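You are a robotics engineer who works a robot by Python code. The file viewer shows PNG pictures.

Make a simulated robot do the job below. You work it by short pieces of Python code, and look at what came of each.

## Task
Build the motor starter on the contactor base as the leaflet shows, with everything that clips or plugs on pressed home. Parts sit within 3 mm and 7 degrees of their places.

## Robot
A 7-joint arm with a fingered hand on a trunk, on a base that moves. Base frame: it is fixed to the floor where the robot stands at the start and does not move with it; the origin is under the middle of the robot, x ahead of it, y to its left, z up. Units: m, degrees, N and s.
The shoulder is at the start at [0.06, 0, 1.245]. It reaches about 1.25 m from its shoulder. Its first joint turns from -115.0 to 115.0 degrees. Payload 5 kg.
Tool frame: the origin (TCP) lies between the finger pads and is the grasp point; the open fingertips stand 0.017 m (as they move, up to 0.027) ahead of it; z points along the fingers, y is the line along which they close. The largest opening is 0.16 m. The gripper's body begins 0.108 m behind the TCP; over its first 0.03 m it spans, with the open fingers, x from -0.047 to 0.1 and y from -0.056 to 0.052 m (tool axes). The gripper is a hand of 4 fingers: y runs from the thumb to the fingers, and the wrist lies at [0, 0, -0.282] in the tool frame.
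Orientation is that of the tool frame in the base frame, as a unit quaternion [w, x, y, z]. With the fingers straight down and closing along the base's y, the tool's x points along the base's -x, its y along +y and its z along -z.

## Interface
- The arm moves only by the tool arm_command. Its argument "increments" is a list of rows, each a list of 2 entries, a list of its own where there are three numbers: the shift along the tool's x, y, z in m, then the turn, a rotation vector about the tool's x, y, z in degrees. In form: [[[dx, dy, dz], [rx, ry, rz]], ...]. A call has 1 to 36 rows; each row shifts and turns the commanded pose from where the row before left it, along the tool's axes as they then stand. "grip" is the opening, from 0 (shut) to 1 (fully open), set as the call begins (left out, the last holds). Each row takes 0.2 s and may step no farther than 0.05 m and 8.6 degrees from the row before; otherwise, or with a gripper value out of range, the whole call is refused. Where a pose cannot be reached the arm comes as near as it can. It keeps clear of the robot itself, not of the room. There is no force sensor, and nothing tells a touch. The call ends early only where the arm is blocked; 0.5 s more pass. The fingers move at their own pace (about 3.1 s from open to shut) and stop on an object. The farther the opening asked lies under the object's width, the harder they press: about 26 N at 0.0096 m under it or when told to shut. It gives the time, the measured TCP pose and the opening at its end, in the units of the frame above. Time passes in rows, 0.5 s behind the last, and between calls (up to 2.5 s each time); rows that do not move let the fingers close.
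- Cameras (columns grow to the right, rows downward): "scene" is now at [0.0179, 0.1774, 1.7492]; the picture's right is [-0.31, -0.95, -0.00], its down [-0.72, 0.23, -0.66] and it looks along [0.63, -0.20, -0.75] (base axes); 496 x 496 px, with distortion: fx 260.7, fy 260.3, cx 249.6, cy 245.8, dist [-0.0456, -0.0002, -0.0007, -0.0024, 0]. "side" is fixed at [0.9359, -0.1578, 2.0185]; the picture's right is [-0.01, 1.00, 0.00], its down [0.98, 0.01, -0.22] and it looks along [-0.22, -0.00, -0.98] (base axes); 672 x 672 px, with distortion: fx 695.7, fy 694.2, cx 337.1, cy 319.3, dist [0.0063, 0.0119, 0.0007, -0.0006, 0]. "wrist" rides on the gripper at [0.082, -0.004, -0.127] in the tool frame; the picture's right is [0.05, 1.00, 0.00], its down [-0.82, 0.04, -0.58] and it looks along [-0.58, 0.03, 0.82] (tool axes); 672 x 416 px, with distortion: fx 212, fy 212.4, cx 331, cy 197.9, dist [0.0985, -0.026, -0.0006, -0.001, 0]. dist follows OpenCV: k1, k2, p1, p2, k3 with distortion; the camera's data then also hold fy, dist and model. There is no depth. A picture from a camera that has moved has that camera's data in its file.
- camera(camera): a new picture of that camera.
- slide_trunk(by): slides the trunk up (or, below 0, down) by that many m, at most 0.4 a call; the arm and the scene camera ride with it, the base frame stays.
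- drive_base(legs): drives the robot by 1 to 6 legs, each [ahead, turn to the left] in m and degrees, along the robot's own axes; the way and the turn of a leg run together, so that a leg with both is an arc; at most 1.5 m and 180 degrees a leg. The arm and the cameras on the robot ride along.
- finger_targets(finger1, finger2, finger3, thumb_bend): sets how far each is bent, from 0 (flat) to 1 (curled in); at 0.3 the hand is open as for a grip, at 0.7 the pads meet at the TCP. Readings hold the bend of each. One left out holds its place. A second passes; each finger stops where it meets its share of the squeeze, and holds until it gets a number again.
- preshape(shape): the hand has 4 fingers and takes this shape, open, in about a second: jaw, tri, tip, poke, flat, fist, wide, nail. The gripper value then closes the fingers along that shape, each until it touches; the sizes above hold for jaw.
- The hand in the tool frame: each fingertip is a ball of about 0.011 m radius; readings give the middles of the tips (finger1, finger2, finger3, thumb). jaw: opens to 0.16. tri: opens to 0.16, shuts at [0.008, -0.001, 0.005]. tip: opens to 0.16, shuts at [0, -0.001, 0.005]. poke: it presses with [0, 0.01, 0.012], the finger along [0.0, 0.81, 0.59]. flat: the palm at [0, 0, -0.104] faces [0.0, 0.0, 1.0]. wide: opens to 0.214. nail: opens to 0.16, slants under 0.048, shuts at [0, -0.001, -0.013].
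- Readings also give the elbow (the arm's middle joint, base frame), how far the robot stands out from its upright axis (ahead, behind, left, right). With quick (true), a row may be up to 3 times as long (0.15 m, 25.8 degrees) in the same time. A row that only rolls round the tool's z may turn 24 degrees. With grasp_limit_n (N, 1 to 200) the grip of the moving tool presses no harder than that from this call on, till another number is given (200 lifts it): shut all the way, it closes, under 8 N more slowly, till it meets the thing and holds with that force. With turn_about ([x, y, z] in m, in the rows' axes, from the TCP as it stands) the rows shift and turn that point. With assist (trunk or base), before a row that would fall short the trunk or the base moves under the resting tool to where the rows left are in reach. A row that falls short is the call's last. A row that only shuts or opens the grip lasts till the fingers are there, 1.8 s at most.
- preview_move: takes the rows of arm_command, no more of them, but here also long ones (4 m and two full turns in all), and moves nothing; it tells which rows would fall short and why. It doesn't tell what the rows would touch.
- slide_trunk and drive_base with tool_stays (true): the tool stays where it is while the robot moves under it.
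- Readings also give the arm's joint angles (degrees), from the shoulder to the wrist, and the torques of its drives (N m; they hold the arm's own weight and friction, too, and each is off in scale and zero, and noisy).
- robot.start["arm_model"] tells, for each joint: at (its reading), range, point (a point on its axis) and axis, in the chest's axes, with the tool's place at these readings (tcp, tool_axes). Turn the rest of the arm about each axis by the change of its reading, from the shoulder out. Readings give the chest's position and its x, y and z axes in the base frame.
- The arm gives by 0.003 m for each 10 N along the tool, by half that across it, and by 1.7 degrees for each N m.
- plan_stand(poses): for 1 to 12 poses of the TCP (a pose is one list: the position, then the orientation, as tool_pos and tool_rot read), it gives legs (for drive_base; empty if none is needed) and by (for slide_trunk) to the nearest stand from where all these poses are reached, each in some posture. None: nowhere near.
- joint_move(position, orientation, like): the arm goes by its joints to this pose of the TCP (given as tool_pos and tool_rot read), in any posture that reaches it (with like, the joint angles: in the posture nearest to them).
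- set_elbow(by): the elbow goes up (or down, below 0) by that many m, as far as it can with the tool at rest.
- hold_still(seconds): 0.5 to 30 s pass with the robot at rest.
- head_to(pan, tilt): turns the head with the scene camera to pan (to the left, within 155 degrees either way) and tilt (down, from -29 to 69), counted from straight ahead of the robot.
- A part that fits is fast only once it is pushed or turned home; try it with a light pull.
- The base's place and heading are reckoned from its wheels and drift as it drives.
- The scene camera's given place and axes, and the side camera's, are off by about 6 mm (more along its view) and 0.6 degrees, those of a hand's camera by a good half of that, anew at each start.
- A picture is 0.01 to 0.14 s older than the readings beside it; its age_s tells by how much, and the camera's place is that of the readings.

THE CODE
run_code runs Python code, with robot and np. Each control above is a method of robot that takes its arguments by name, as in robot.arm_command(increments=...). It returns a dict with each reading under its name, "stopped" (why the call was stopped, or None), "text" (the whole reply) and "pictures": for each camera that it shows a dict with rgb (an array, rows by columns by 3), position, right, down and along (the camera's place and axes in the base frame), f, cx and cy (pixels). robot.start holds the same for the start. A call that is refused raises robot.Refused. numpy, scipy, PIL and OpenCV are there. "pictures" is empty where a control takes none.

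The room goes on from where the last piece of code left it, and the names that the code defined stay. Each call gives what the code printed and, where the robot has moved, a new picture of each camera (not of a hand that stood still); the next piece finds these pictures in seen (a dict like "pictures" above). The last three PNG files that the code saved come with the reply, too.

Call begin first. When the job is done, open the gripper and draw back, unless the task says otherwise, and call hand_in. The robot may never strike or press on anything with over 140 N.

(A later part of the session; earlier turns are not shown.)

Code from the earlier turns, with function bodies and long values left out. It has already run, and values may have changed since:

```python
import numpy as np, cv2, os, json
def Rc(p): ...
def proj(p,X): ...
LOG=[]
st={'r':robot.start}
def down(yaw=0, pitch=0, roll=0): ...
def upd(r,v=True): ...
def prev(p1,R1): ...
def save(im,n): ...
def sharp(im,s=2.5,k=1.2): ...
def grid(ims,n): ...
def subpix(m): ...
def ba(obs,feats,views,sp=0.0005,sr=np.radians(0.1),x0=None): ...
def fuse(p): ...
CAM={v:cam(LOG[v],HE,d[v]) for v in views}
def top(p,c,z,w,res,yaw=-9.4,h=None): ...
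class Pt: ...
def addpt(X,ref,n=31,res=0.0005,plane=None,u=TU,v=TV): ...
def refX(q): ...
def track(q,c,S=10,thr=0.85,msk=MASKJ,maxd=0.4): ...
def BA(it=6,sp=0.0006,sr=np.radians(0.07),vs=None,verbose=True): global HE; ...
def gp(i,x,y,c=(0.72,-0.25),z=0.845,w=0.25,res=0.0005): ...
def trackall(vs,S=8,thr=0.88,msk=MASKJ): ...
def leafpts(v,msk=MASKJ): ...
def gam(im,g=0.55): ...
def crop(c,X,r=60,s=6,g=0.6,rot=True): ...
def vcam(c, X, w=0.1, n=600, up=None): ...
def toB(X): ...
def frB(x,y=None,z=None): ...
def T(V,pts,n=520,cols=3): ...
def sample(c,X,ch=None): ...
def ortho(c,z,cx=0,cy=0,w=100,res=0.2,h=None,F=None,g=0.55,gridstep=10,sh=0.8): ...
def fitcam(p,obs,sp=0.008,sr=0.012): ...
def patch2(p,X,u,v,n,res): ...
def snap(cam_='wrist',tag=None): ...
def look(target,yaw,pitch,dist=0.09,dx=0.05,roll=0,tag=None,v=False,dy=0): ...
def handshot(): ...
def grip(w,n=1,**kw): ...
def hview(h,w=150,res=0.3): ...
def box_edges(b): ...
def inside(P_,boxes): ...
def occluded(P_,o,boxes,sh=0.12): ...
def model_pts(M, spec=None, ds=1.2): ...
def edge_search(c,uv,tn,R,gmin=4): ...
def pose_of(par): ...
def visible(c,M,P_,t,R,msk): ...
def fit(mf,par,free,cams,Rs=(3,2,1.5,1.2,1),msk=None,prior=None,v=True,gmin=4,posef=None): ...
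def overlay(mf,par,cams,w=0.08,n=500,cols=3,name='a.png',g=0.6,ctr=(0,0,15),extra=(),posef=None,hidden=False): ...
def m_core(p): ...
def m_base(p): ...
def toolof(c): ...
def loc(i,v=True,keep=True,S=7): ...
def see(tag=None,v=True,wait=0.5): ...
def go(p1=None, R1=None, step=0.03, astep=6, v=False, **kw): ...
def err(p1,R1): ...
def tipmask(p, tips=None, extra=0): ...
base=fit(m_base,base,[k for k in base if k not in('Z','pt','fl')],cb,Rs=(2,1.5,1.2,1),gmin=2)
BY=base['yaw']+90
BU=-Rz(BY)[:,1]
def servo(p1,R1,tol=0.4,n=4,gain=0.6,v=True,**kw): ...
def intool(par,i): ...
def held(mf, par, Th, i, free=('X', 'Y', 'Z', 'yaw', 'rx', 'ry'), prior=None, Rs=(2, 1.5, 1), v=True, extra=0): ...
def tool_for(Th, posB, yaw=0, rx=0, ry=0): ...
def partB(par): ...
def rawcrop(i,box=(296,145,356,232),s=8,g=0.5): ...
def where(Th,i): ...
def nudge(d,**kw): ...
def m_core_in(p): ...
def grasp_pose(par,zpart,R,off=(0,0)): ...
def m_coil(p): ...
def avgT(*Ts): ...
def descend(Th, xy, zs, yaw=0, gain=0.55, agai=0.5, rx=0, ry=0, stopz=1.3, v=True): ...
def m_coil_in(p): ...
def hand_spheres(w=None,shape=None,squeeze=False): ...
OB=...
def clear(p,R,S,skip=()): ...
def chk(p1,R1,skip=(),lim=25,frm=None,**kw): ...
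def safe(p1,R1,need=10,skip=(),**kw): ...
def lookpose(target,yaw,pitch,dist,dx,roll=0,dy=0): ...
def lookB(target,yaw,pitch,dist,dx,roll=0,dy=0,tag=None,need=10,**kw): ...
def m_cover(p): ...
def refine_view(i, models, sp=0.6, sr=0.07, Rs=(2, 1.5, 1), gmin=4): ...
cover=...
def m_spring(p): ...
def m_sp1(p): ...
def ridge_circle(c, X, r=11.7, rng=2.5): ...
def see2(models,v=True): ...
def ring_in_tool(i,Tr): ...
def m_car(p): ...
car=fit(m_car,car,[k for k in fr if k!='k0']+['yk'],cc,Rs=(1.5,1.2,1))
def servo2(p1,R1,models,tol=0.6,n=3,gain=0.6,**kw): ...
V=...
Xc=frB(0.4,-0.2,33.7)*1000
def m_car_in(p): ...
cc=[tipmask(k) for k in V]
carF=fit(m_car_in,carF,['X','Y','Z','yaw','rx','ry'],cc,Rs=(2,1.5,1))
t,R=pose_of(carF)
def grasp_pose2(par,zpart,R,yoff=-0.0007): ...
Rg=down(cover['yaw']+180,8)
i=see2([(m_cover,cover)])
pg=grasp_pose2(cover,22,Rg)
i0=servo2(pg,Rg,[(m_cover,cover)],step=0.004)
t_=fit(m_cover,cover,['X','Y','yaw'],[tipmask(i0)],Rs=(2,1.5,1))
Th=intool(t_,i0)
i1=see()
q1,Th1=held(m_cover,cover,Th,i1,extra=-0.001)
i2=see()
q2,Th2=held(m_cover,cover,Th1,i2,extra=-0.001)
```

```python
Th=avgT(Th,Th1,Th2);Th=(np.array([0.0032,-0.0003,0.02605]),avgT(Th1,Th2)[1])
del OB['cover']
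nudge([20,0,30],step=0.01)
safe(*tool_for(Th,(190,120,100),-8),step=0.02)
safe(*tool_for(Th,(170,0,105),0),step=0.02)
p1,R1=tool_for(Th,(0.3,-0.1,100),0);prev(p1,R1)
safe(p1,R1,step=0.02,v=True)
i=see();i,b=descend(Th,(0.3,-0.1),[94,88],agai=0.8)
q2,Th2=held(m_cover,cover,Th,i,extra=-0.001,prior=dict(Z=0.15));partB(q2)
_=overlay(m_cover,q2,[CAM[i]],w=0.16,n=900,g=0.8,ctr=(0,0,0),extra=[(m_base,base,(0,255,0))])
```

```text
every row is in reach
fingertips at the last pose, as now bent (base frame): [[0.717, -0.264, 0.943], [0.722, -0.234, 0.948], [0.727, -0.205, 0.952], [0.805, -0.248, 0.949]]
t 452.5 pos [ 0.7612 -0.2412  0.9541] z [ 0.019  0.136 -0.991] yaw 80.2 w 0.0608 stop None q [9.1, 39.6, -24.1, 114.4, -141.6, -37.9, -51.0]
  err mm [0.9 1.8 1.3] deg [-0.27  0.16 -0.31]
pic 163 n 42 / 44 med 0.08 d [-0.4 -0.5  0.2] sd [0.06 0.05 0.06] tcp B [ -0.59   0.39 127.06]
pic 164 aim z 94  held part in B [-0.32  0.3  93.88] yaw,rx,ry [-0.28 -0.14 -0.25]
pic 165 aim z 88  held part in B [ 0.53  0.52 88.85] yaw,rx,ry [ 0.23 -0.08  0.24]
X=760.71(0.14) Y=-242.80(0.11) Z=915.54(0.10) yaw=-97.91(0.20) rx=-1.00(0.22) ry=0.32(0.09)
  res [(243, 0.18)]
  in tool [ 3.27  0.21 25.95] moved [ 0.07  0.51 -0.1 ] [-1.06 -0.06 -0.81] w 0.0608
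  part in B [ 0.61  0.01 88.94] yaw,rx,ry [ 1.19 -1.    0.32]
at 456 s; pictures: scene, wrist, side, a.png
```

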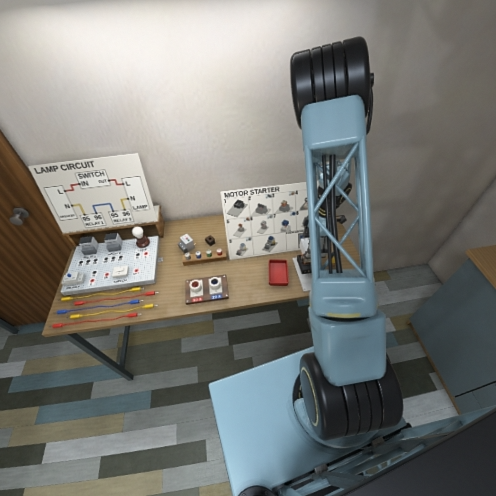

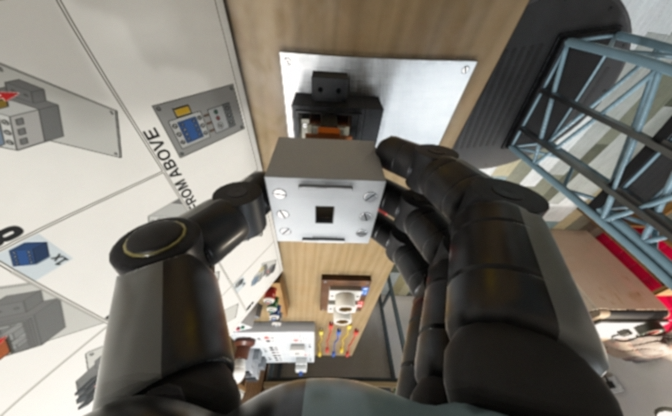

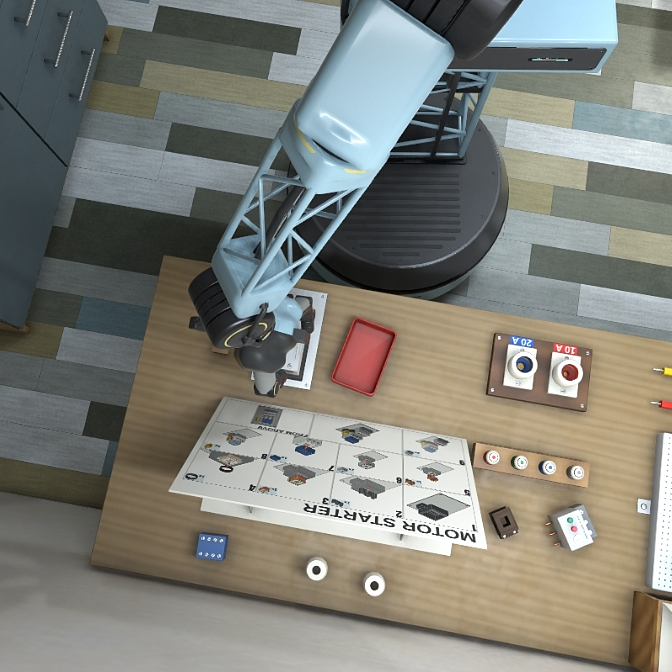

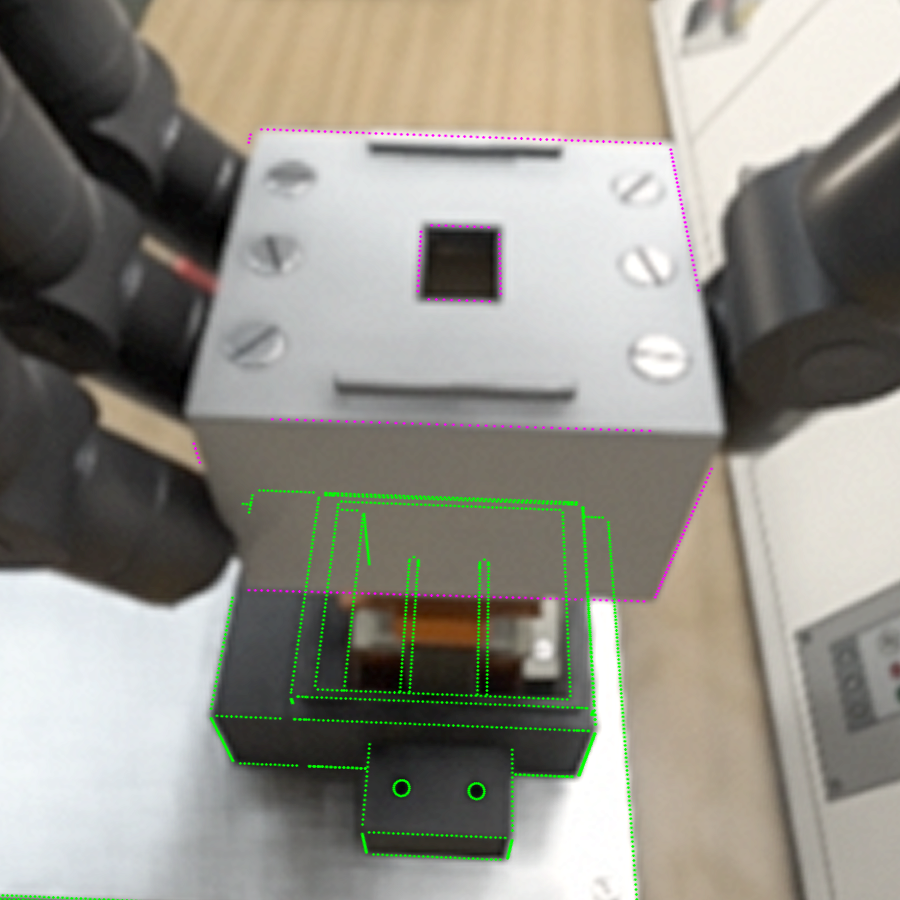

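```python
def inhand_shift(ia,ib,mf,par,Th,pts,n=7):
    tp,tR=toolof(CAM[ia]);t=tp+tR@Th[0];R=tR@Th[1];out=[]
    for P_ in pts:
        uv=proj(CAM[ia],t+R@np.array(P_)/1000);A=cv2.getRectSubPix(LOG[ia]['g'],(2*n+1,2*n+1),tuple(map(float,uv)));Bm=cv2.getRectSubPix(LOG[ib]['g'],(2*n+9,2*n+9),tuple(map(float,uv)))
        s=subpix(cv2.matchTemplate(Bm,A,cv2.TM_CCOEFF_NORMED));out.append(None if s is None else (round(float(s[0]-4),2),round(float(s[1]-4),2),round(s[2],2)))
    print(out)
inhand_shift(162,i,m_cover,cover,Th,[(0,0,44.4),(23,13,45),(23,-13,45),(-23,13,45),(-23,-13,45),(17,25,45),(17,-25,45)],6)
save(grid([rawcrop(k,(255,125,395,250),5,0.9) for k in (162,i)],2),'b.png')
```

```text
[(-0.55, -0.88, 0.84), (0.11, -0.13, 0.98), (0.49, -0.12, 0.99), (-0.04, 0.0, 1.0), (-0.02, -0.16, 0.98), (-1.04, 0.03, 0.93), (-1.26, -0.18, 0.18)]
at 456 s; pictures: b.png
```

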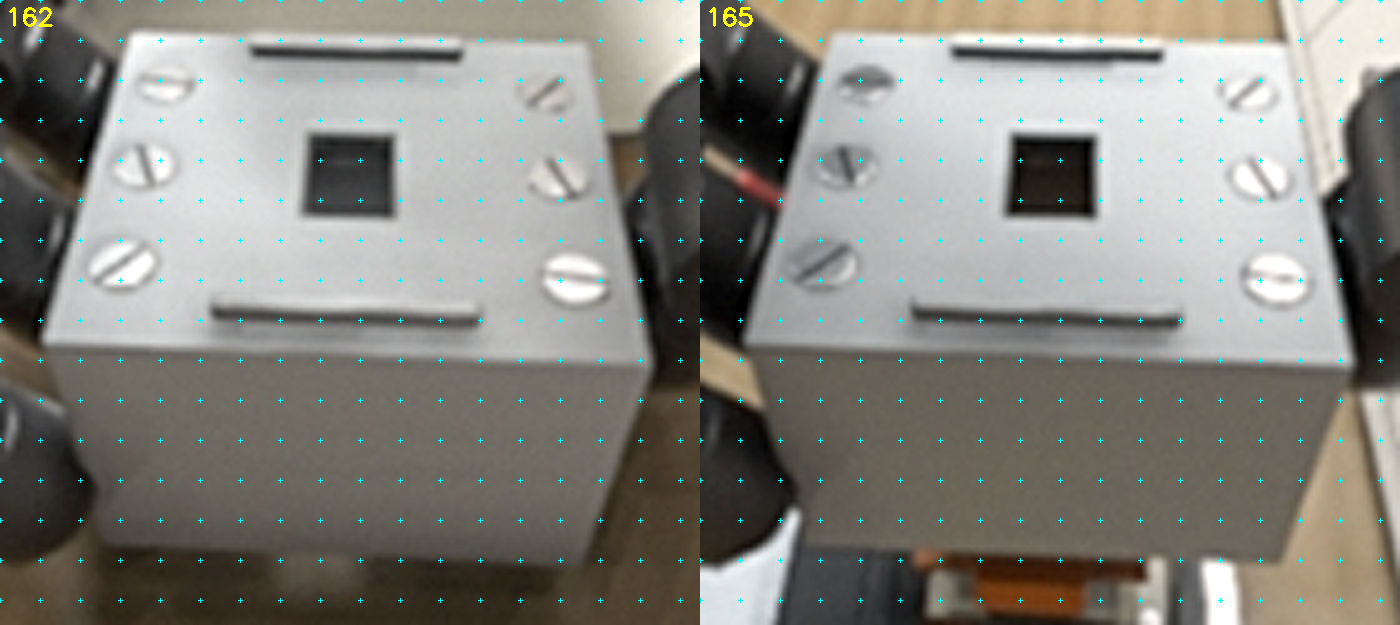

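```python
Th=avgT(Th,Th,Th2)
i,b=descend(Th,(0.4,-0.1),[80,72],agai=0.7)
i,b=descend(Th,(0.4,-0.1),[64,56,50,46,44.5],agai=0)
q2,Th2=held(m_cover,cover,Th,i,extra=-0.001,prior=dict(Z=0.15));partB(q2)
def m_post(p): return dict(boxes=[(-p['pa'],p['pa'],-p['pb'],p['pb'],p['z3']-3,p['z3'])])
_=overlay(m_cover,q2,[CAM[i]],w=0.13,n=900,g=0.8,ctr=(0,0,10),extra=[(m_base,base,(0,255,0)),(m_post,carF,(0,255,255))])
```

```text
pic 166 aim z 80  held part in B [-0.25  0.16 79.05] yaw,rx,ry [-0.   -0.    0.27]
pic 167 aim z 72  held part in B [ 0.6  -0.5  72.48] yaw,rx,ry [ 0.02 -0.05 -0.25]
pic 168 aim z 64  held part in B [ 0.53 -0.27 64.25] yaw,rx,ry [ 0.02 -0.1  -0.25]
pic 169 aim z 56  held part in B [ 0.3   0.81 56.16] yaw,rx,ry [ 0.01 -0.06 -0.27]
pic 170 aim z 50  held part in B [ 1.02  0.14 49.68] yaw,rx,ry [ 0.02 -0.07 -0.27]
pic 171 aim z 46  held part in B [ 0.7  -0.9  46.33] yaw,rx,ry [ 0.01 -0.08 -0.28]
pic 172 aim z 44.5  held part in B [-0.31 -0.53 44.87] yaw,rx,ry [ 0.02 -0.09 -0.27]
X=760.15(0.14) Y=-242.16(0.09) Z=871.71(0.11) yaw=-99.15(0.19) rx=-0.40(0.23) ry=-0.35(0.09)
  res [(242, 0.2)]
  in tool [ 3.57 -0.02 25.72] moved [ 0.34  0.11 -0.3 ] [-0.29  0.08  0.1 ] w 0.0608
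  part in B [ 0.07 -0.64 45.11] yaw,rx,ry [-0.04 -0.4  -0.35]
at 465 s; pictures: scene, wrist, side, a.png
```

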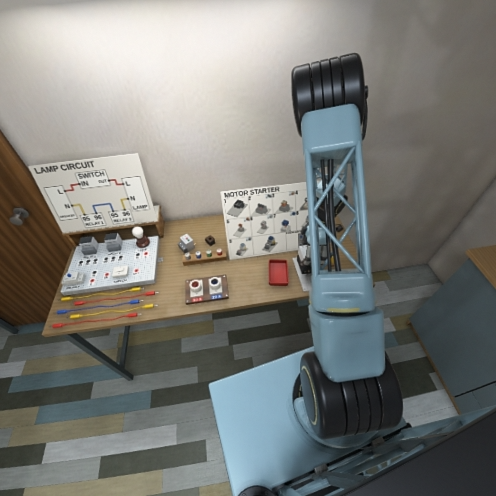

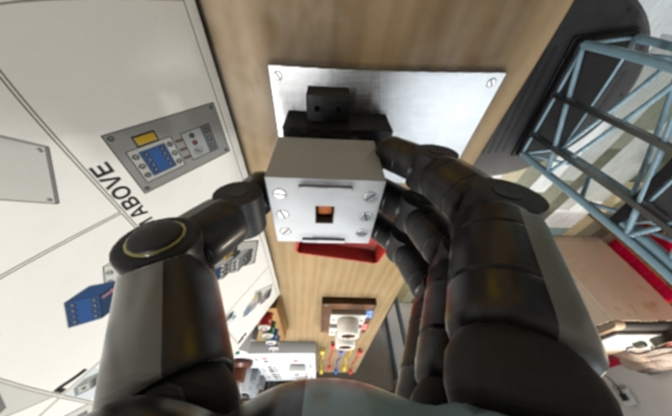

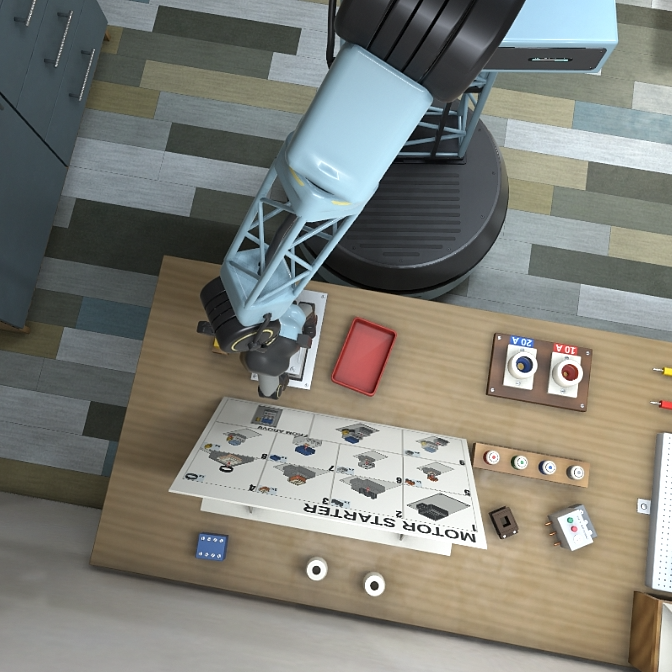

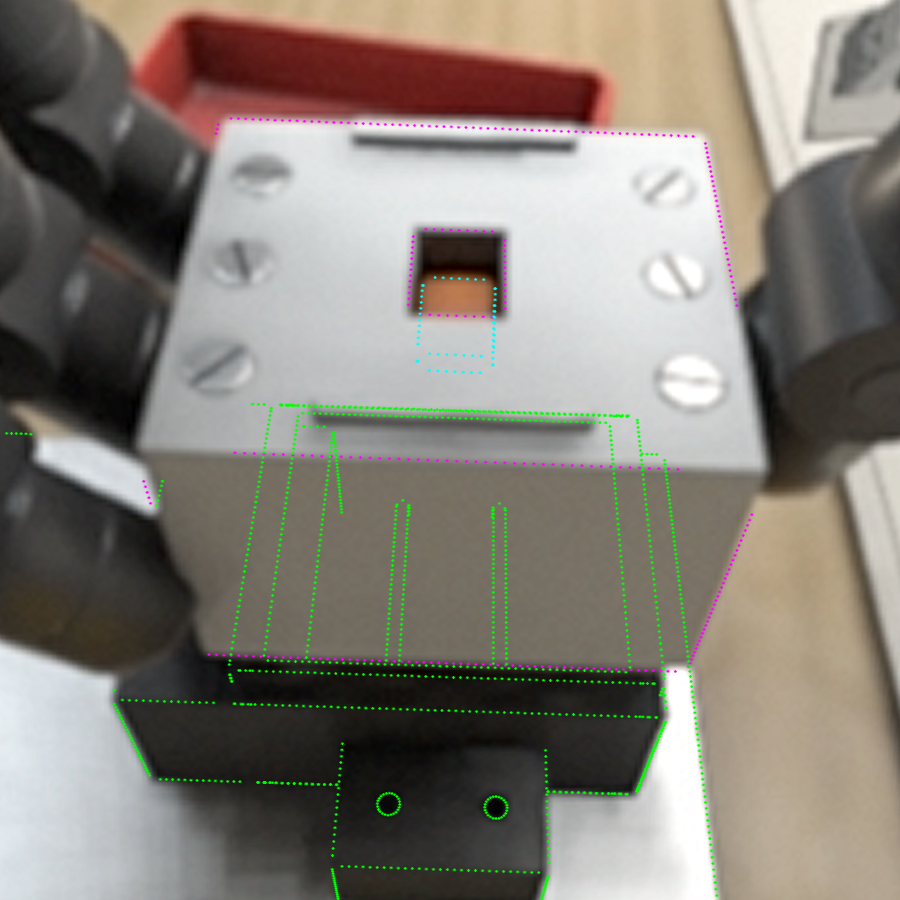

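```python
Th=avgT(Th,Th2)
i,b=descend(Th,(0.4,-0.1),[43.5,42,40.5,39,37,35.5],agai=0,gain=0.35,stopz=1.0)
q2,Th2=held(m_cover,cover,Th,i,extra=-0.001,prior=dict(Z=0.3));partB(q2)
_=overlay(m_cover,q2,[CAM[i]],w=0.13,n=900,g=0.7,ctr=(0,0,10),extra=[(m_post,carF,(0,255,255))])
```

```text
pic 173 aim z 43.5  held part in B [-0.14 -0.32 42.88] yaw,rx,ry [-0.01 -0.24 -0.3 ]
pic 174 aim z 42  held part in B [-0.02  0.41 42.39] yaw,rx,ry [-0.01 -0.24 -0.31]
pic 175 aim z 40.5  held part in B [ 0.42  0.43 40.19] yaw,rx,ry [-0.01 -0.23 -0.31]
pic 176 aim z 39  held part in B [ 0.34  0.18 39.04] yaw,rx,ry [ 0.   -0.23 -0.31]
pic 177 aim z 37  held part in B [ 0.39  0.36 37.61] yaw,rx,ry [-0.02 -0.23 -0.33]
pic 178 aim z 35.5  held part in B [ 0.4   0.52 35.24] yaw,rx,ry [-0.01 -0.24 -0.33]
X=761.17(0.15) Y=-243.20(0.10) Z=862.41(0.12) yaw=-99.59(0.19) rx=0.24(0.23) ry=-0.36(0.08)
  res [(234, 0.15)]
  in tool [ 3.85 -0.1  25.23] moved [ 0.45 -0.02 -0.64] [0.53 0.02 0.4 ] w 0.0608
  part in B [ 0.94  0.53 35.81] yaw,rx,ry [-0.48  0.24 -0.36]
at 471 s; pictures: scene, wrist, side, a.png
```

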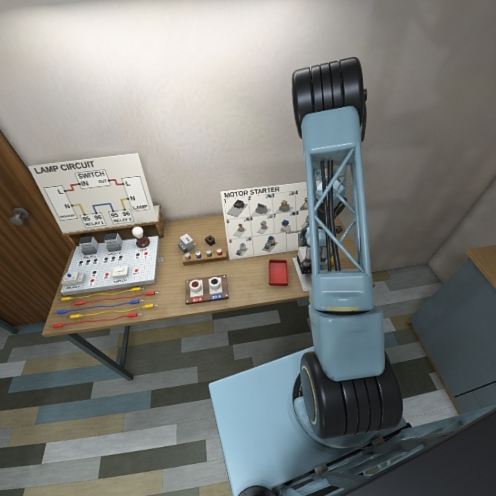

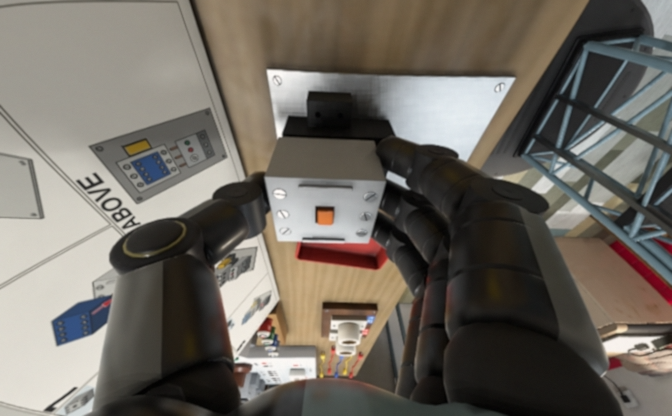

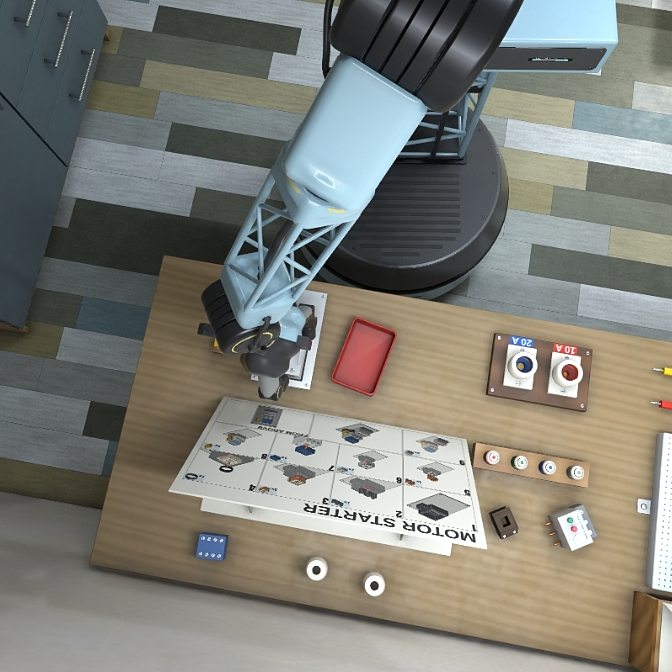

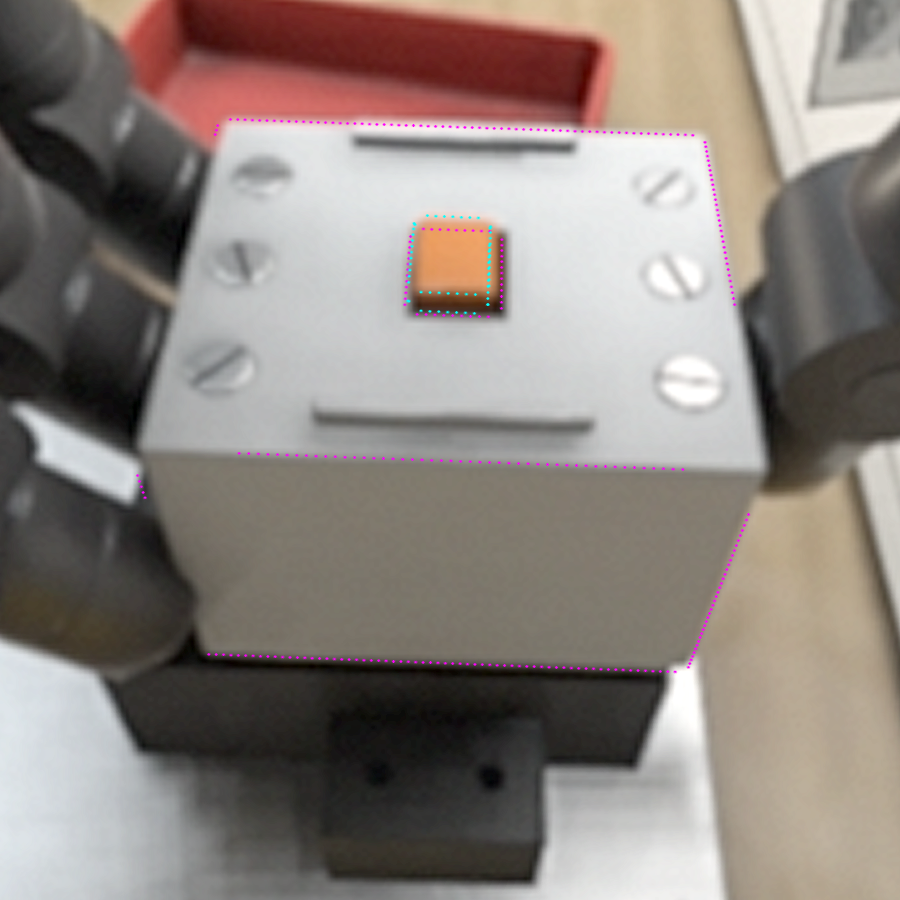

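```python
i,b=descend(Th,(0.0,-0.1),[35],agai=0,gain=0.6,stopz=1.0)
i,b=descend(Th,(0.0,-0.1),[33.5,32,30.5],agai=0,gain=0.3,stopz=0.9);print(st['r']['joint torques'])
q2,Th2=held(m_cover,cover,Th,i,extra=-0.001,prior=dict(Z=0.3));partB(q2)
save(grid([rawcrop(k,(255,105,395,250),5,0.7) for k in (178,i)],2),'b.png')
```

```text
pic 179 aim z 35  held part in B [ 0.21 -0.35 34.83] yaw,rx,ry [-0.02 -0.22 -0.32]
pic 180 aim z 33.5  held part in B [ 0.27 -0.17 33.46] yaw,rx,ry [-0.02 -0.24 -0.32]
pic 181 aim z 32  held part in B [ 0.2  -0.4  31.34] yaw,rx,ry [ 0.02 -0.29 -0.3 ]
pic 182 aim z 30.5  held part in B [ 0.22 -0.4  31.04] yaw,rx,ry [ 0.02 -0.28 -0.29]
[-1.04, -41.23, -6.08, -7.67, 0.35, -0.27, -0.4]
X=760.28(0.15) Y=-242.51(0.10) Z=858.03(0.12) yaw=-99.30(0.19) rx=-0.07(0.23) ry=-0.06(0.08)
  res [(235, 0.17)]
  in tool [ 3.52 -0.02 25.45] moved [ 0.12  0.06 -0.41] [ 0.23 -0.23  0.18] w 0.0608
  part in B [ 0.39 -0.46 31.43] yaw,rx,ry [-0.19 -0.07 -0.06]
at 475 s; pictures: scene, wrist, side, b.png
```

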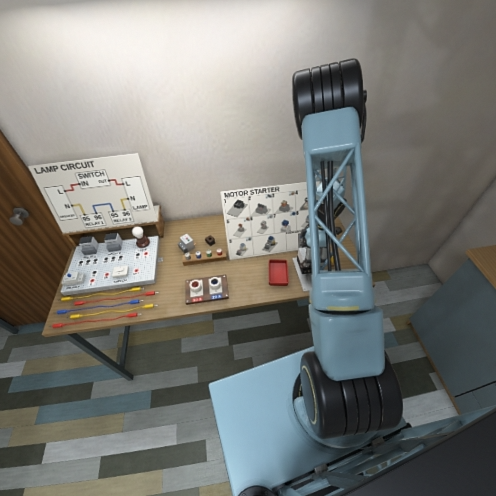

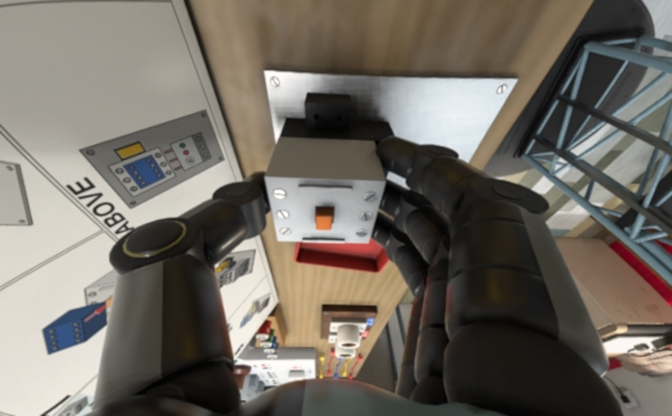

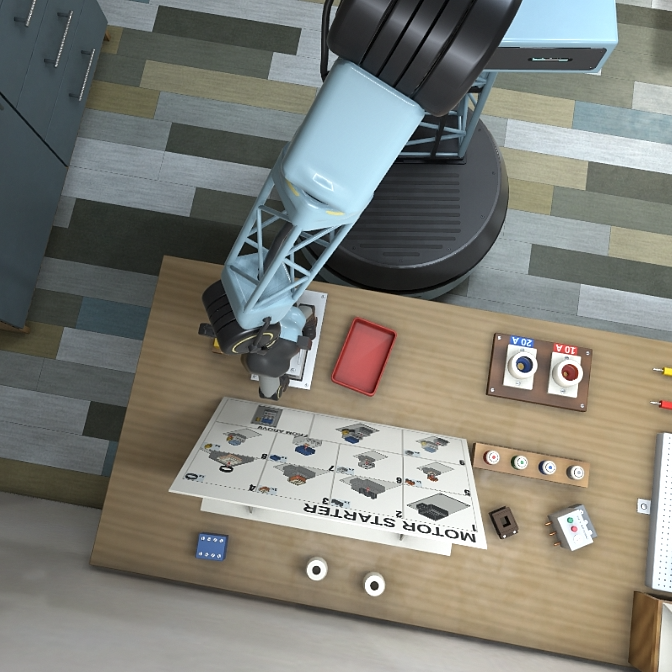

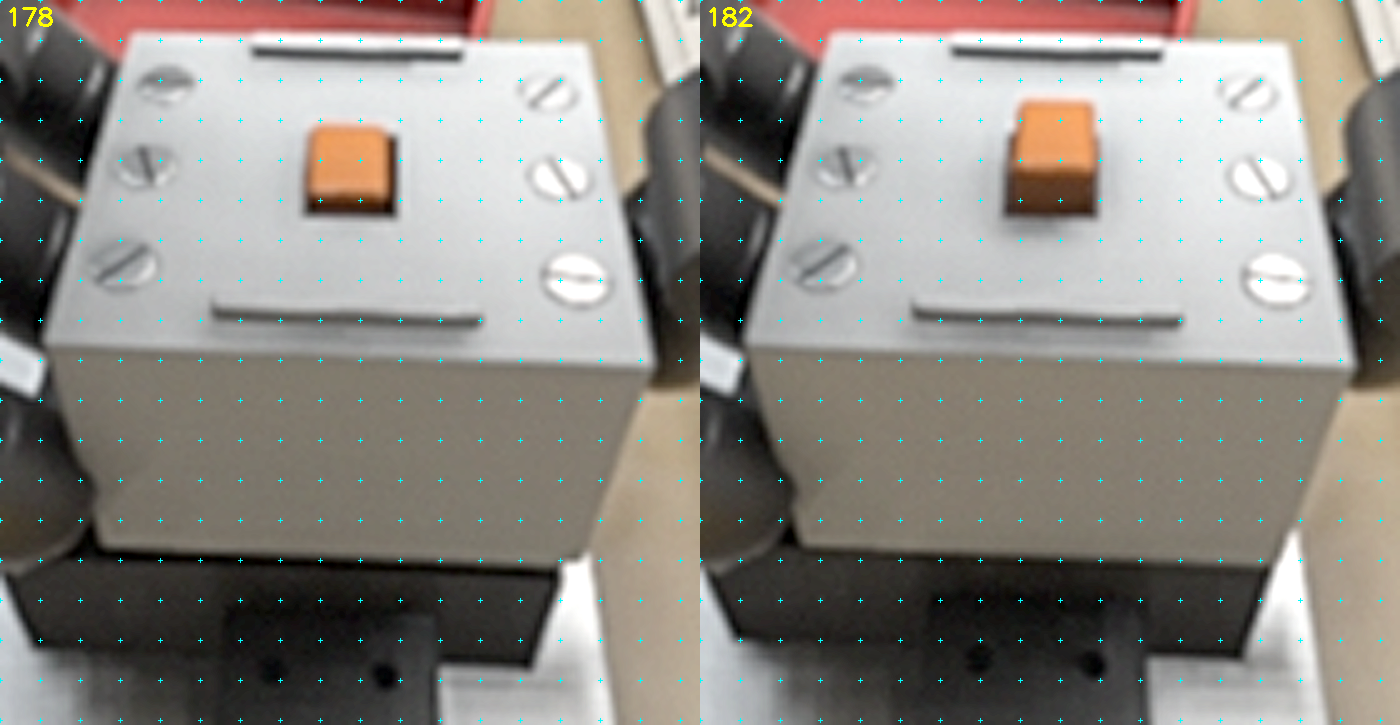

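```python
grip(0.05,3,grasp_limit_n=26)
i=see(v=False);where(Th,i);q2,Th2=held(m_cover,cover,Th,i,extra=-0.001,prior=dict(Z=1),v=False);partB(q2)
tot=0
for k in range(5):
    nudge([0,0,-1.5]);tot+=1.5;i=see(v=False);print('cmd',tot,st['r']['joint torques']);where(Th,i);q2,Th2=held(m_cover,cover,Th2,i,extra=-0.001,prior=dict(Z=1),v=False);b,a=partB(q2)
save(grid([rawcrop(k,(255,105,395,250),5,0.7) for k in (182,i)],2),'b.png')
```

```text
w 0.0601 [[0.0305, 0.0387, 0.0064], [0.0005, 0.04, 0.0065], [-0.0295, 0.0403, 0.0059], [-0.0002, -0.0425, 0.004]] None
  held part in B [ 0.11 -0.46 30.87] yaw,rx,ry [ 0.04 -0.27 -0.3 ]
  in tool [ 3.78 -0.07 24.94] moved [ 0.38  0.01 -0.93] [-0.05  0.06  0.16] w 0.0601
  part in B [ 0.61 -0.48 31.73] yaw,rx,ry [-0.12 -0.34 -0.35]
cmd 1.5 [-0.52, -41.91, -7.03, -8.12, 0.32, 1.12, -0.43]
  held part in B [-0.11 -0.84 30.25] yaw,rx,ry [ 0.05 -0.21 -0.22]
  in tool [ 3.57  0.01 24.92] moved [-0.2   0.08 -0.01] [-0.23 -0.17 -0.13] w 0.0605
  part in B [ 0.2  -0.93 31.16] yaw,rx,ry [ 0.06 -0.49 -0.1 ]
cmd 3.0 [0.95, -39.65, -8.66, -6.86, 0.11, 1.28, -0.36]
  held part in B [-0.09 -0.88 30.09] yaw,rx,ry [ 0.05 -0.16 -0.22]
  in tool [ 3.54 -0.05 24.74] moved [-0.04 -0.06 -0.19] [ 0.02 -0.05  0.05] w 0.0605
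  part in B [ 0.2  -0.91 31.19] yaw,rx,ry [ 0.   -0.43 -0.06]
cmd 4.5 [0.01, -37.22, -7.96, -6.61, 0.04, 1.39, -0.43]
  held part in B [-0.11 -0.86 29.97] yaw,rx,ry [ 0.07 -0.08 -0.16]
  in tool [ 3.54 -0.08 24.68] moved [ 0.01 -0.03 -0.05] [-0.01  0.1   0.06] w 0.0605
  part in B [ 0.2  -0.86 31.12] yaw,rx,ry [-0.03 -0.37 -0.1 ]
cmd 6.0 [1.09, -36.37, -7.92, -6.58, 0.09, 1.71, -0.46]
  held part in B [-0.11 -0.84 29.86] yaw,rx,ry [ 0.06 -0.06 -0.16]
  in tool [ 3.5  -0.05 24.61] moved [-0.04  0.03 -0.07] [-0.1  -0.01 -0.03] w 0.0605
  part in B [ 0.18 -0.87 31.09] yaw,rx,ry [ 0.01 -0.44 -0.09]
cmd 7.5 [0.67, -34.64, -7.59, -5.17, -0.04, 1.79, -0.35]
  held part in B [-0.1  -0.83 29.75] yaw,rx,ry [ 0.06 -0.03 -0.17]
  in tool [ 3.51 -0.03 24.48] moved [ 0.    0.02 -0.13] [-0.03  0.03  0.03] w 0.0605
  part in B [ 0.2  -0.88 31.11] yaw,rx,ry [-0.03 -0.44 -0.12]
at 481 s; pictures: scene, wrist, side, b.png
```

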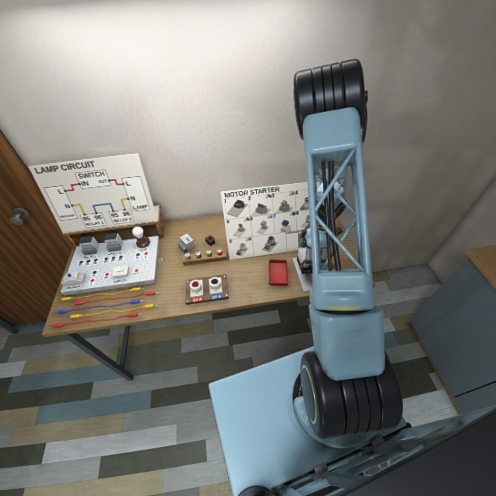

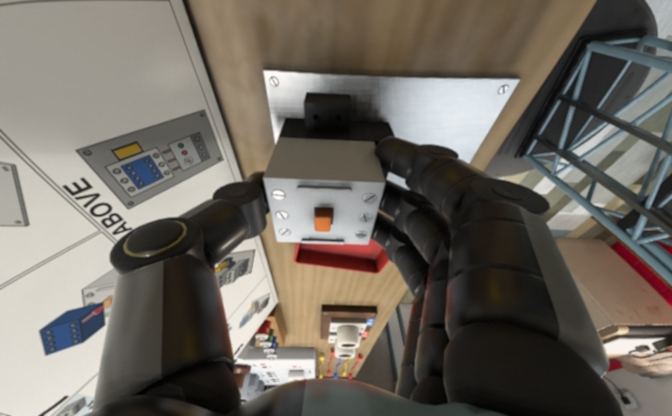

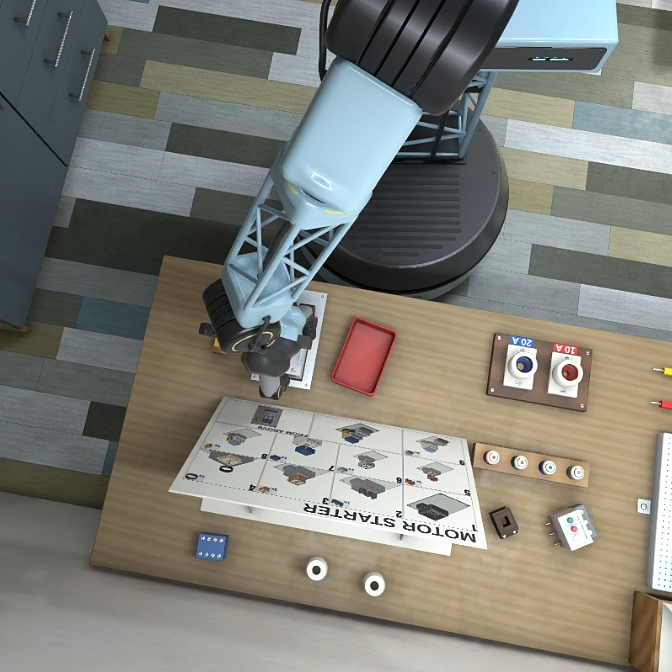

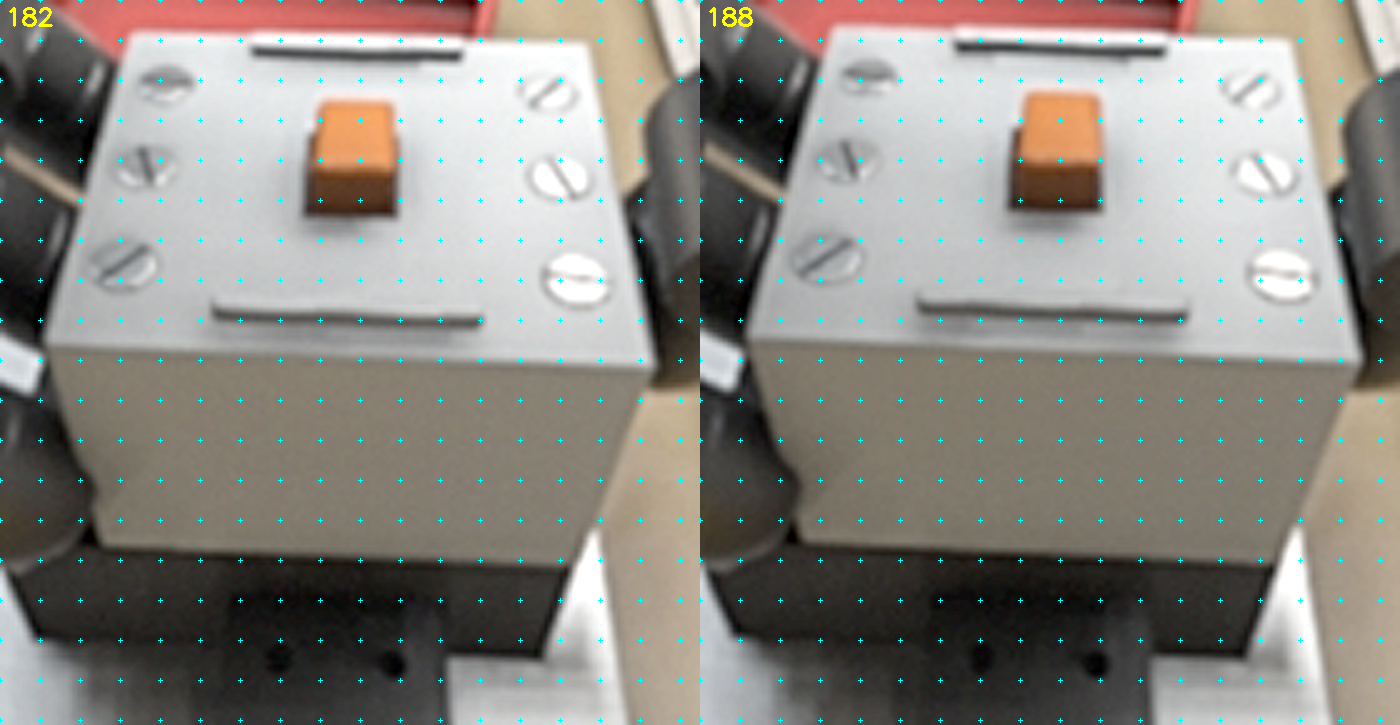

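```python
def probe(mf,par,Tq,dz,tot):
    nudge([0,0,dz]);tot+=dz;i=see(v=False);print('cmd %.1f'%tot,'tcp z %.2f'%toB(st['est'][0])[2],'tau2',st['r']['joint torques'][1],end=' ')
    tp,tR=toolof(CAM[i]);q2,T2=held(mf,par,Tq,i,extra=-0.001,prior=dict(Z=1),v=False);b,a=partB(q2);return T2,tot,i
tot=-7.5
for dz in (4,2.5,1,1,1): Th2,tot,i=probe(m_cover,cover,Th2,dz,tot)
```

```text
cmd -3.5 tcp z 56.05 tau2 -38.29   in tool [ 3.6   0.09 24.65] moved [0.09 0.12 0.18] [ 0.12 -0.05 -0.03] w 0.0605
  part in B [ 0.2  -0.87 31.13] yaw,rx,ry [-0.03 -0.39 -0.09]
cmd -1.0 tcp z 56.25 tau2 -41.56   in tool [ 3.66  0.02 24.82] moved [ 0.06 -0.07  0.16] [-0.02 -0.   -0.04] w 0.0605
  part in B [ 0.21 -0.9  31.17] yaw,rx,ry [ 0.02 -0.4  -0.12]
cmd 0.0 tcp z 56.36 tau2 -43.11   in tool [ 3.68 -0.03 24.91] moved [ 0.02 -0.05  0.1 ] [ 0.09 -0.03  0.06] w 0.0605
  part in B [ 0.21 -0.88 31.18] yaw,rx,ry [-0.05 -0.32 -0.09]
cmd 1.0 tcp z 56.46 tau2 -44.29   in tool [ 3.67 -0.02 25.12] moved [-0.01  0.01  0.2 ] [-0.09  0.01 -0.03] w 0.0605
  part in B [ 0.15 -0.88 31.07] yaw,rx,ry [-0.01 -0.41 -0.09]
cmd 2.0 tcp z 56.56 tau2 -46.99   in tool [ 3.66  0.09 25.19] moved [-0.01  0.11  0.07] [ 0.04  0.06 -0.05] w 0.0605
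  part in B [ 0.18 -0.9  31.11] yaw,rx,ry [ 0.05 -0.43 -0.11]
at 485 s; pictures: scene, wrist, side
```

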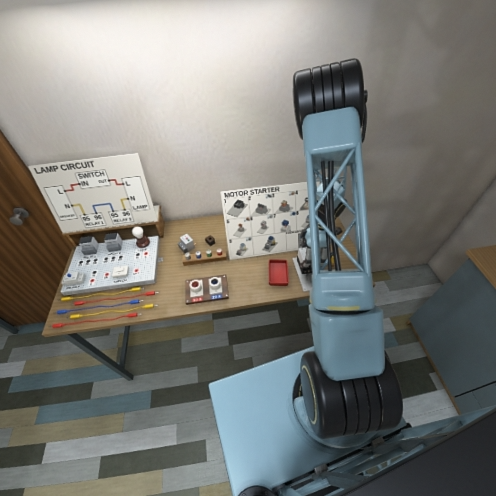

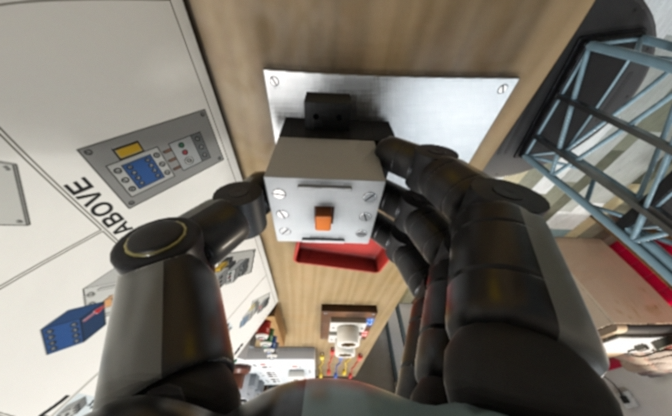

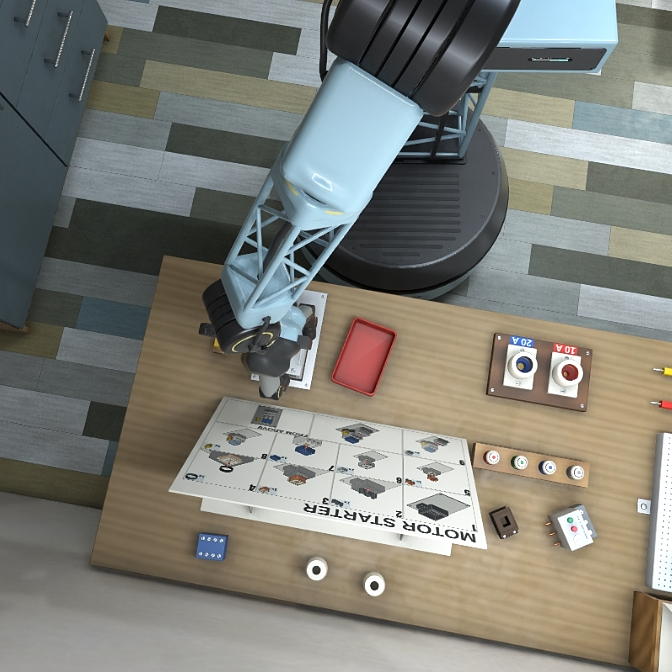

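```python
nudge([0,0,-2]);grip(0.088,6);see()
nudge([0,0,70],step=0.015)
V=[lookB((0,0,55),90,35,85,5,need=5),lookB((0,0,55),45,35,85,5,need=5),lookB((0,0,55),0,40,85,5,need=5)]
Xc=frB(0.2,-0.8,30.5)*1000
coverF=dict(cover,X=Xc[0],Y=Xc[1],Z=Xc[2],yaw=BY-90)
cc=[tipmask(k) for k in V]
coverF=fit(m_cover,coverF,['X','Y','Z','yaw','rx','ry'],cc,Rs=(2,1.5,1));partB(coverF)
save(grid([sharp(gam(vcam(c,frB(3,-5,45),0.13,520)['rgb'],0.6),4,0.6) for c in cc],3),'a.png');print(st['r']['joint angles'])
```

```text
w 0.0871 [[0.03, 0.0533, 0.0057], [0.0001, 0.0538, 0.0067], [-0.0301, 0.0552, 0.0061], [0.0001, -0.056, 0.0033]] None
pic 194 n 37 / 38 med 0.10 d [ 0.8 -0.4  0.1] sd [0.05 0.03 0.05] tcp B [ 0.32  0.22 57.4 ]
pic 195 n 36 / 37 med 0.06 d [0.5 0.  0.3] sd [0.06 0.07 0.06] tcp B [ 44.92  -1.41 127.07]
pic 196 n 70 / 71 med 0.11 d [ 0.5  0.6 -0.1] sd [0.1  0.09 0.14] tcp B [ 31.56 -30.52 128.01]
pic 197 n 62 / 63 med 0.12 d [ 0.5  0.5 -0.1] sd [0.11 0.15 0.17] tcp B [ -0.85 -50.23 123.32]
X=760.74(0.06) Y=-242.17(0.07) Z=857.46(0.05) yaw=-99.34(0.08) rx=0.02(0.07) ry=-0.04(0.07)
  res [(355, 0.21), (494, 0.13), (373, 0.3)]
  part in B [-0.01 -0.06 30.86] yaw,rx,ry [-0.23  0.02 -0.04]
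[24.1, 36.0, -11.6, 145.0, -31.3, -43.6, -80.9]
at 497 s; pictures: scene, wrist, side, a.png
```

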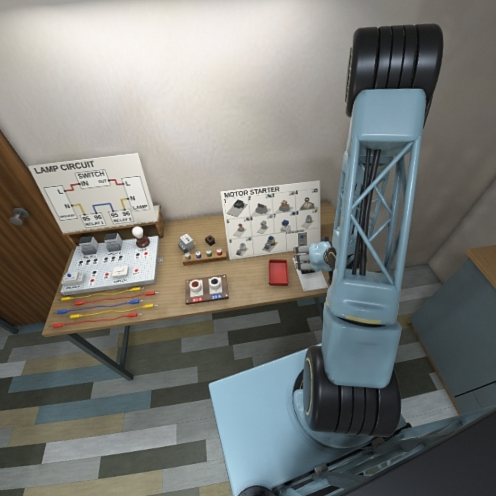

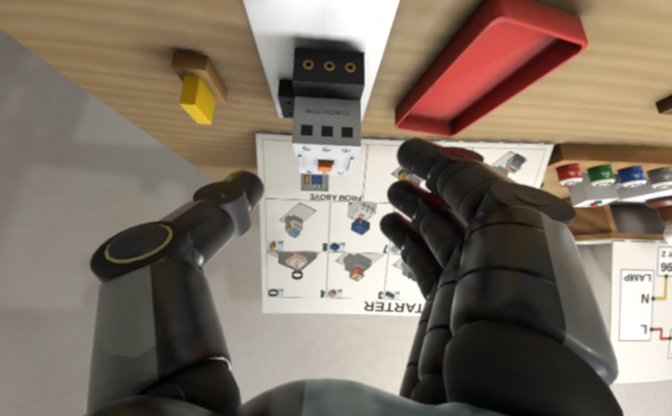

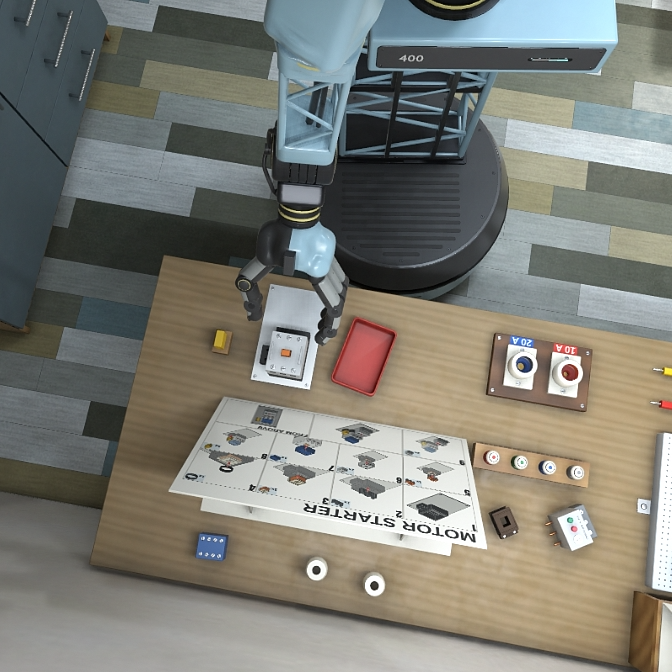

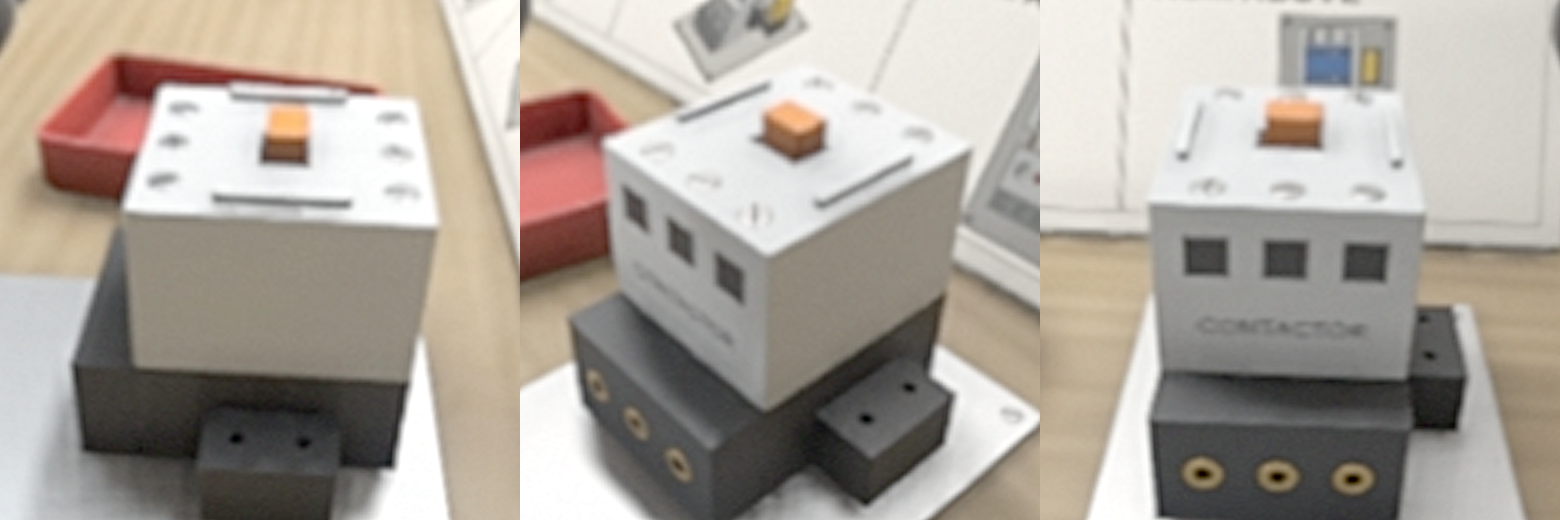

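```python
OB['base']=((10,-8,38),(39,41,45),0)
ims=[]
for k in (93,94,95,96):
    c=CAM[k];im=np.ascontiguousarray(cv2.resize(gam(c['rgb'],0.8),None,fx=1.2,fy=1.2))
    for y,col in((390,(255,0,0)),(420,(0,255,0)),(450,(0,255,255))):
        P_=frB(np.array([[x,y,-826.6] for x in range(100,1200,40)],float));cc_=(P_-c['position'])@Rc(c)
        for a,b in zip(proj(c,P_),cc_):
            if b[2]>0 and np.hypot(b[0],b[1])<1.6*b[2]: cv2.circle(im,(int(a[0]*1.2),int(a[1]*1.2)),1,col,-1)
    ims.append(im[::-1,::-1])
save(grid(ims,2),'a.png')
save(grid([ortho(CAM[k],-826.6,650,400,900,1.5,h=500,gridstep=50,g=0.8,sh=0) for k in (91,92,93,94,95,96)],2),'b.png')
```

```text
at 497 s; pictures: a.png, b.png
```

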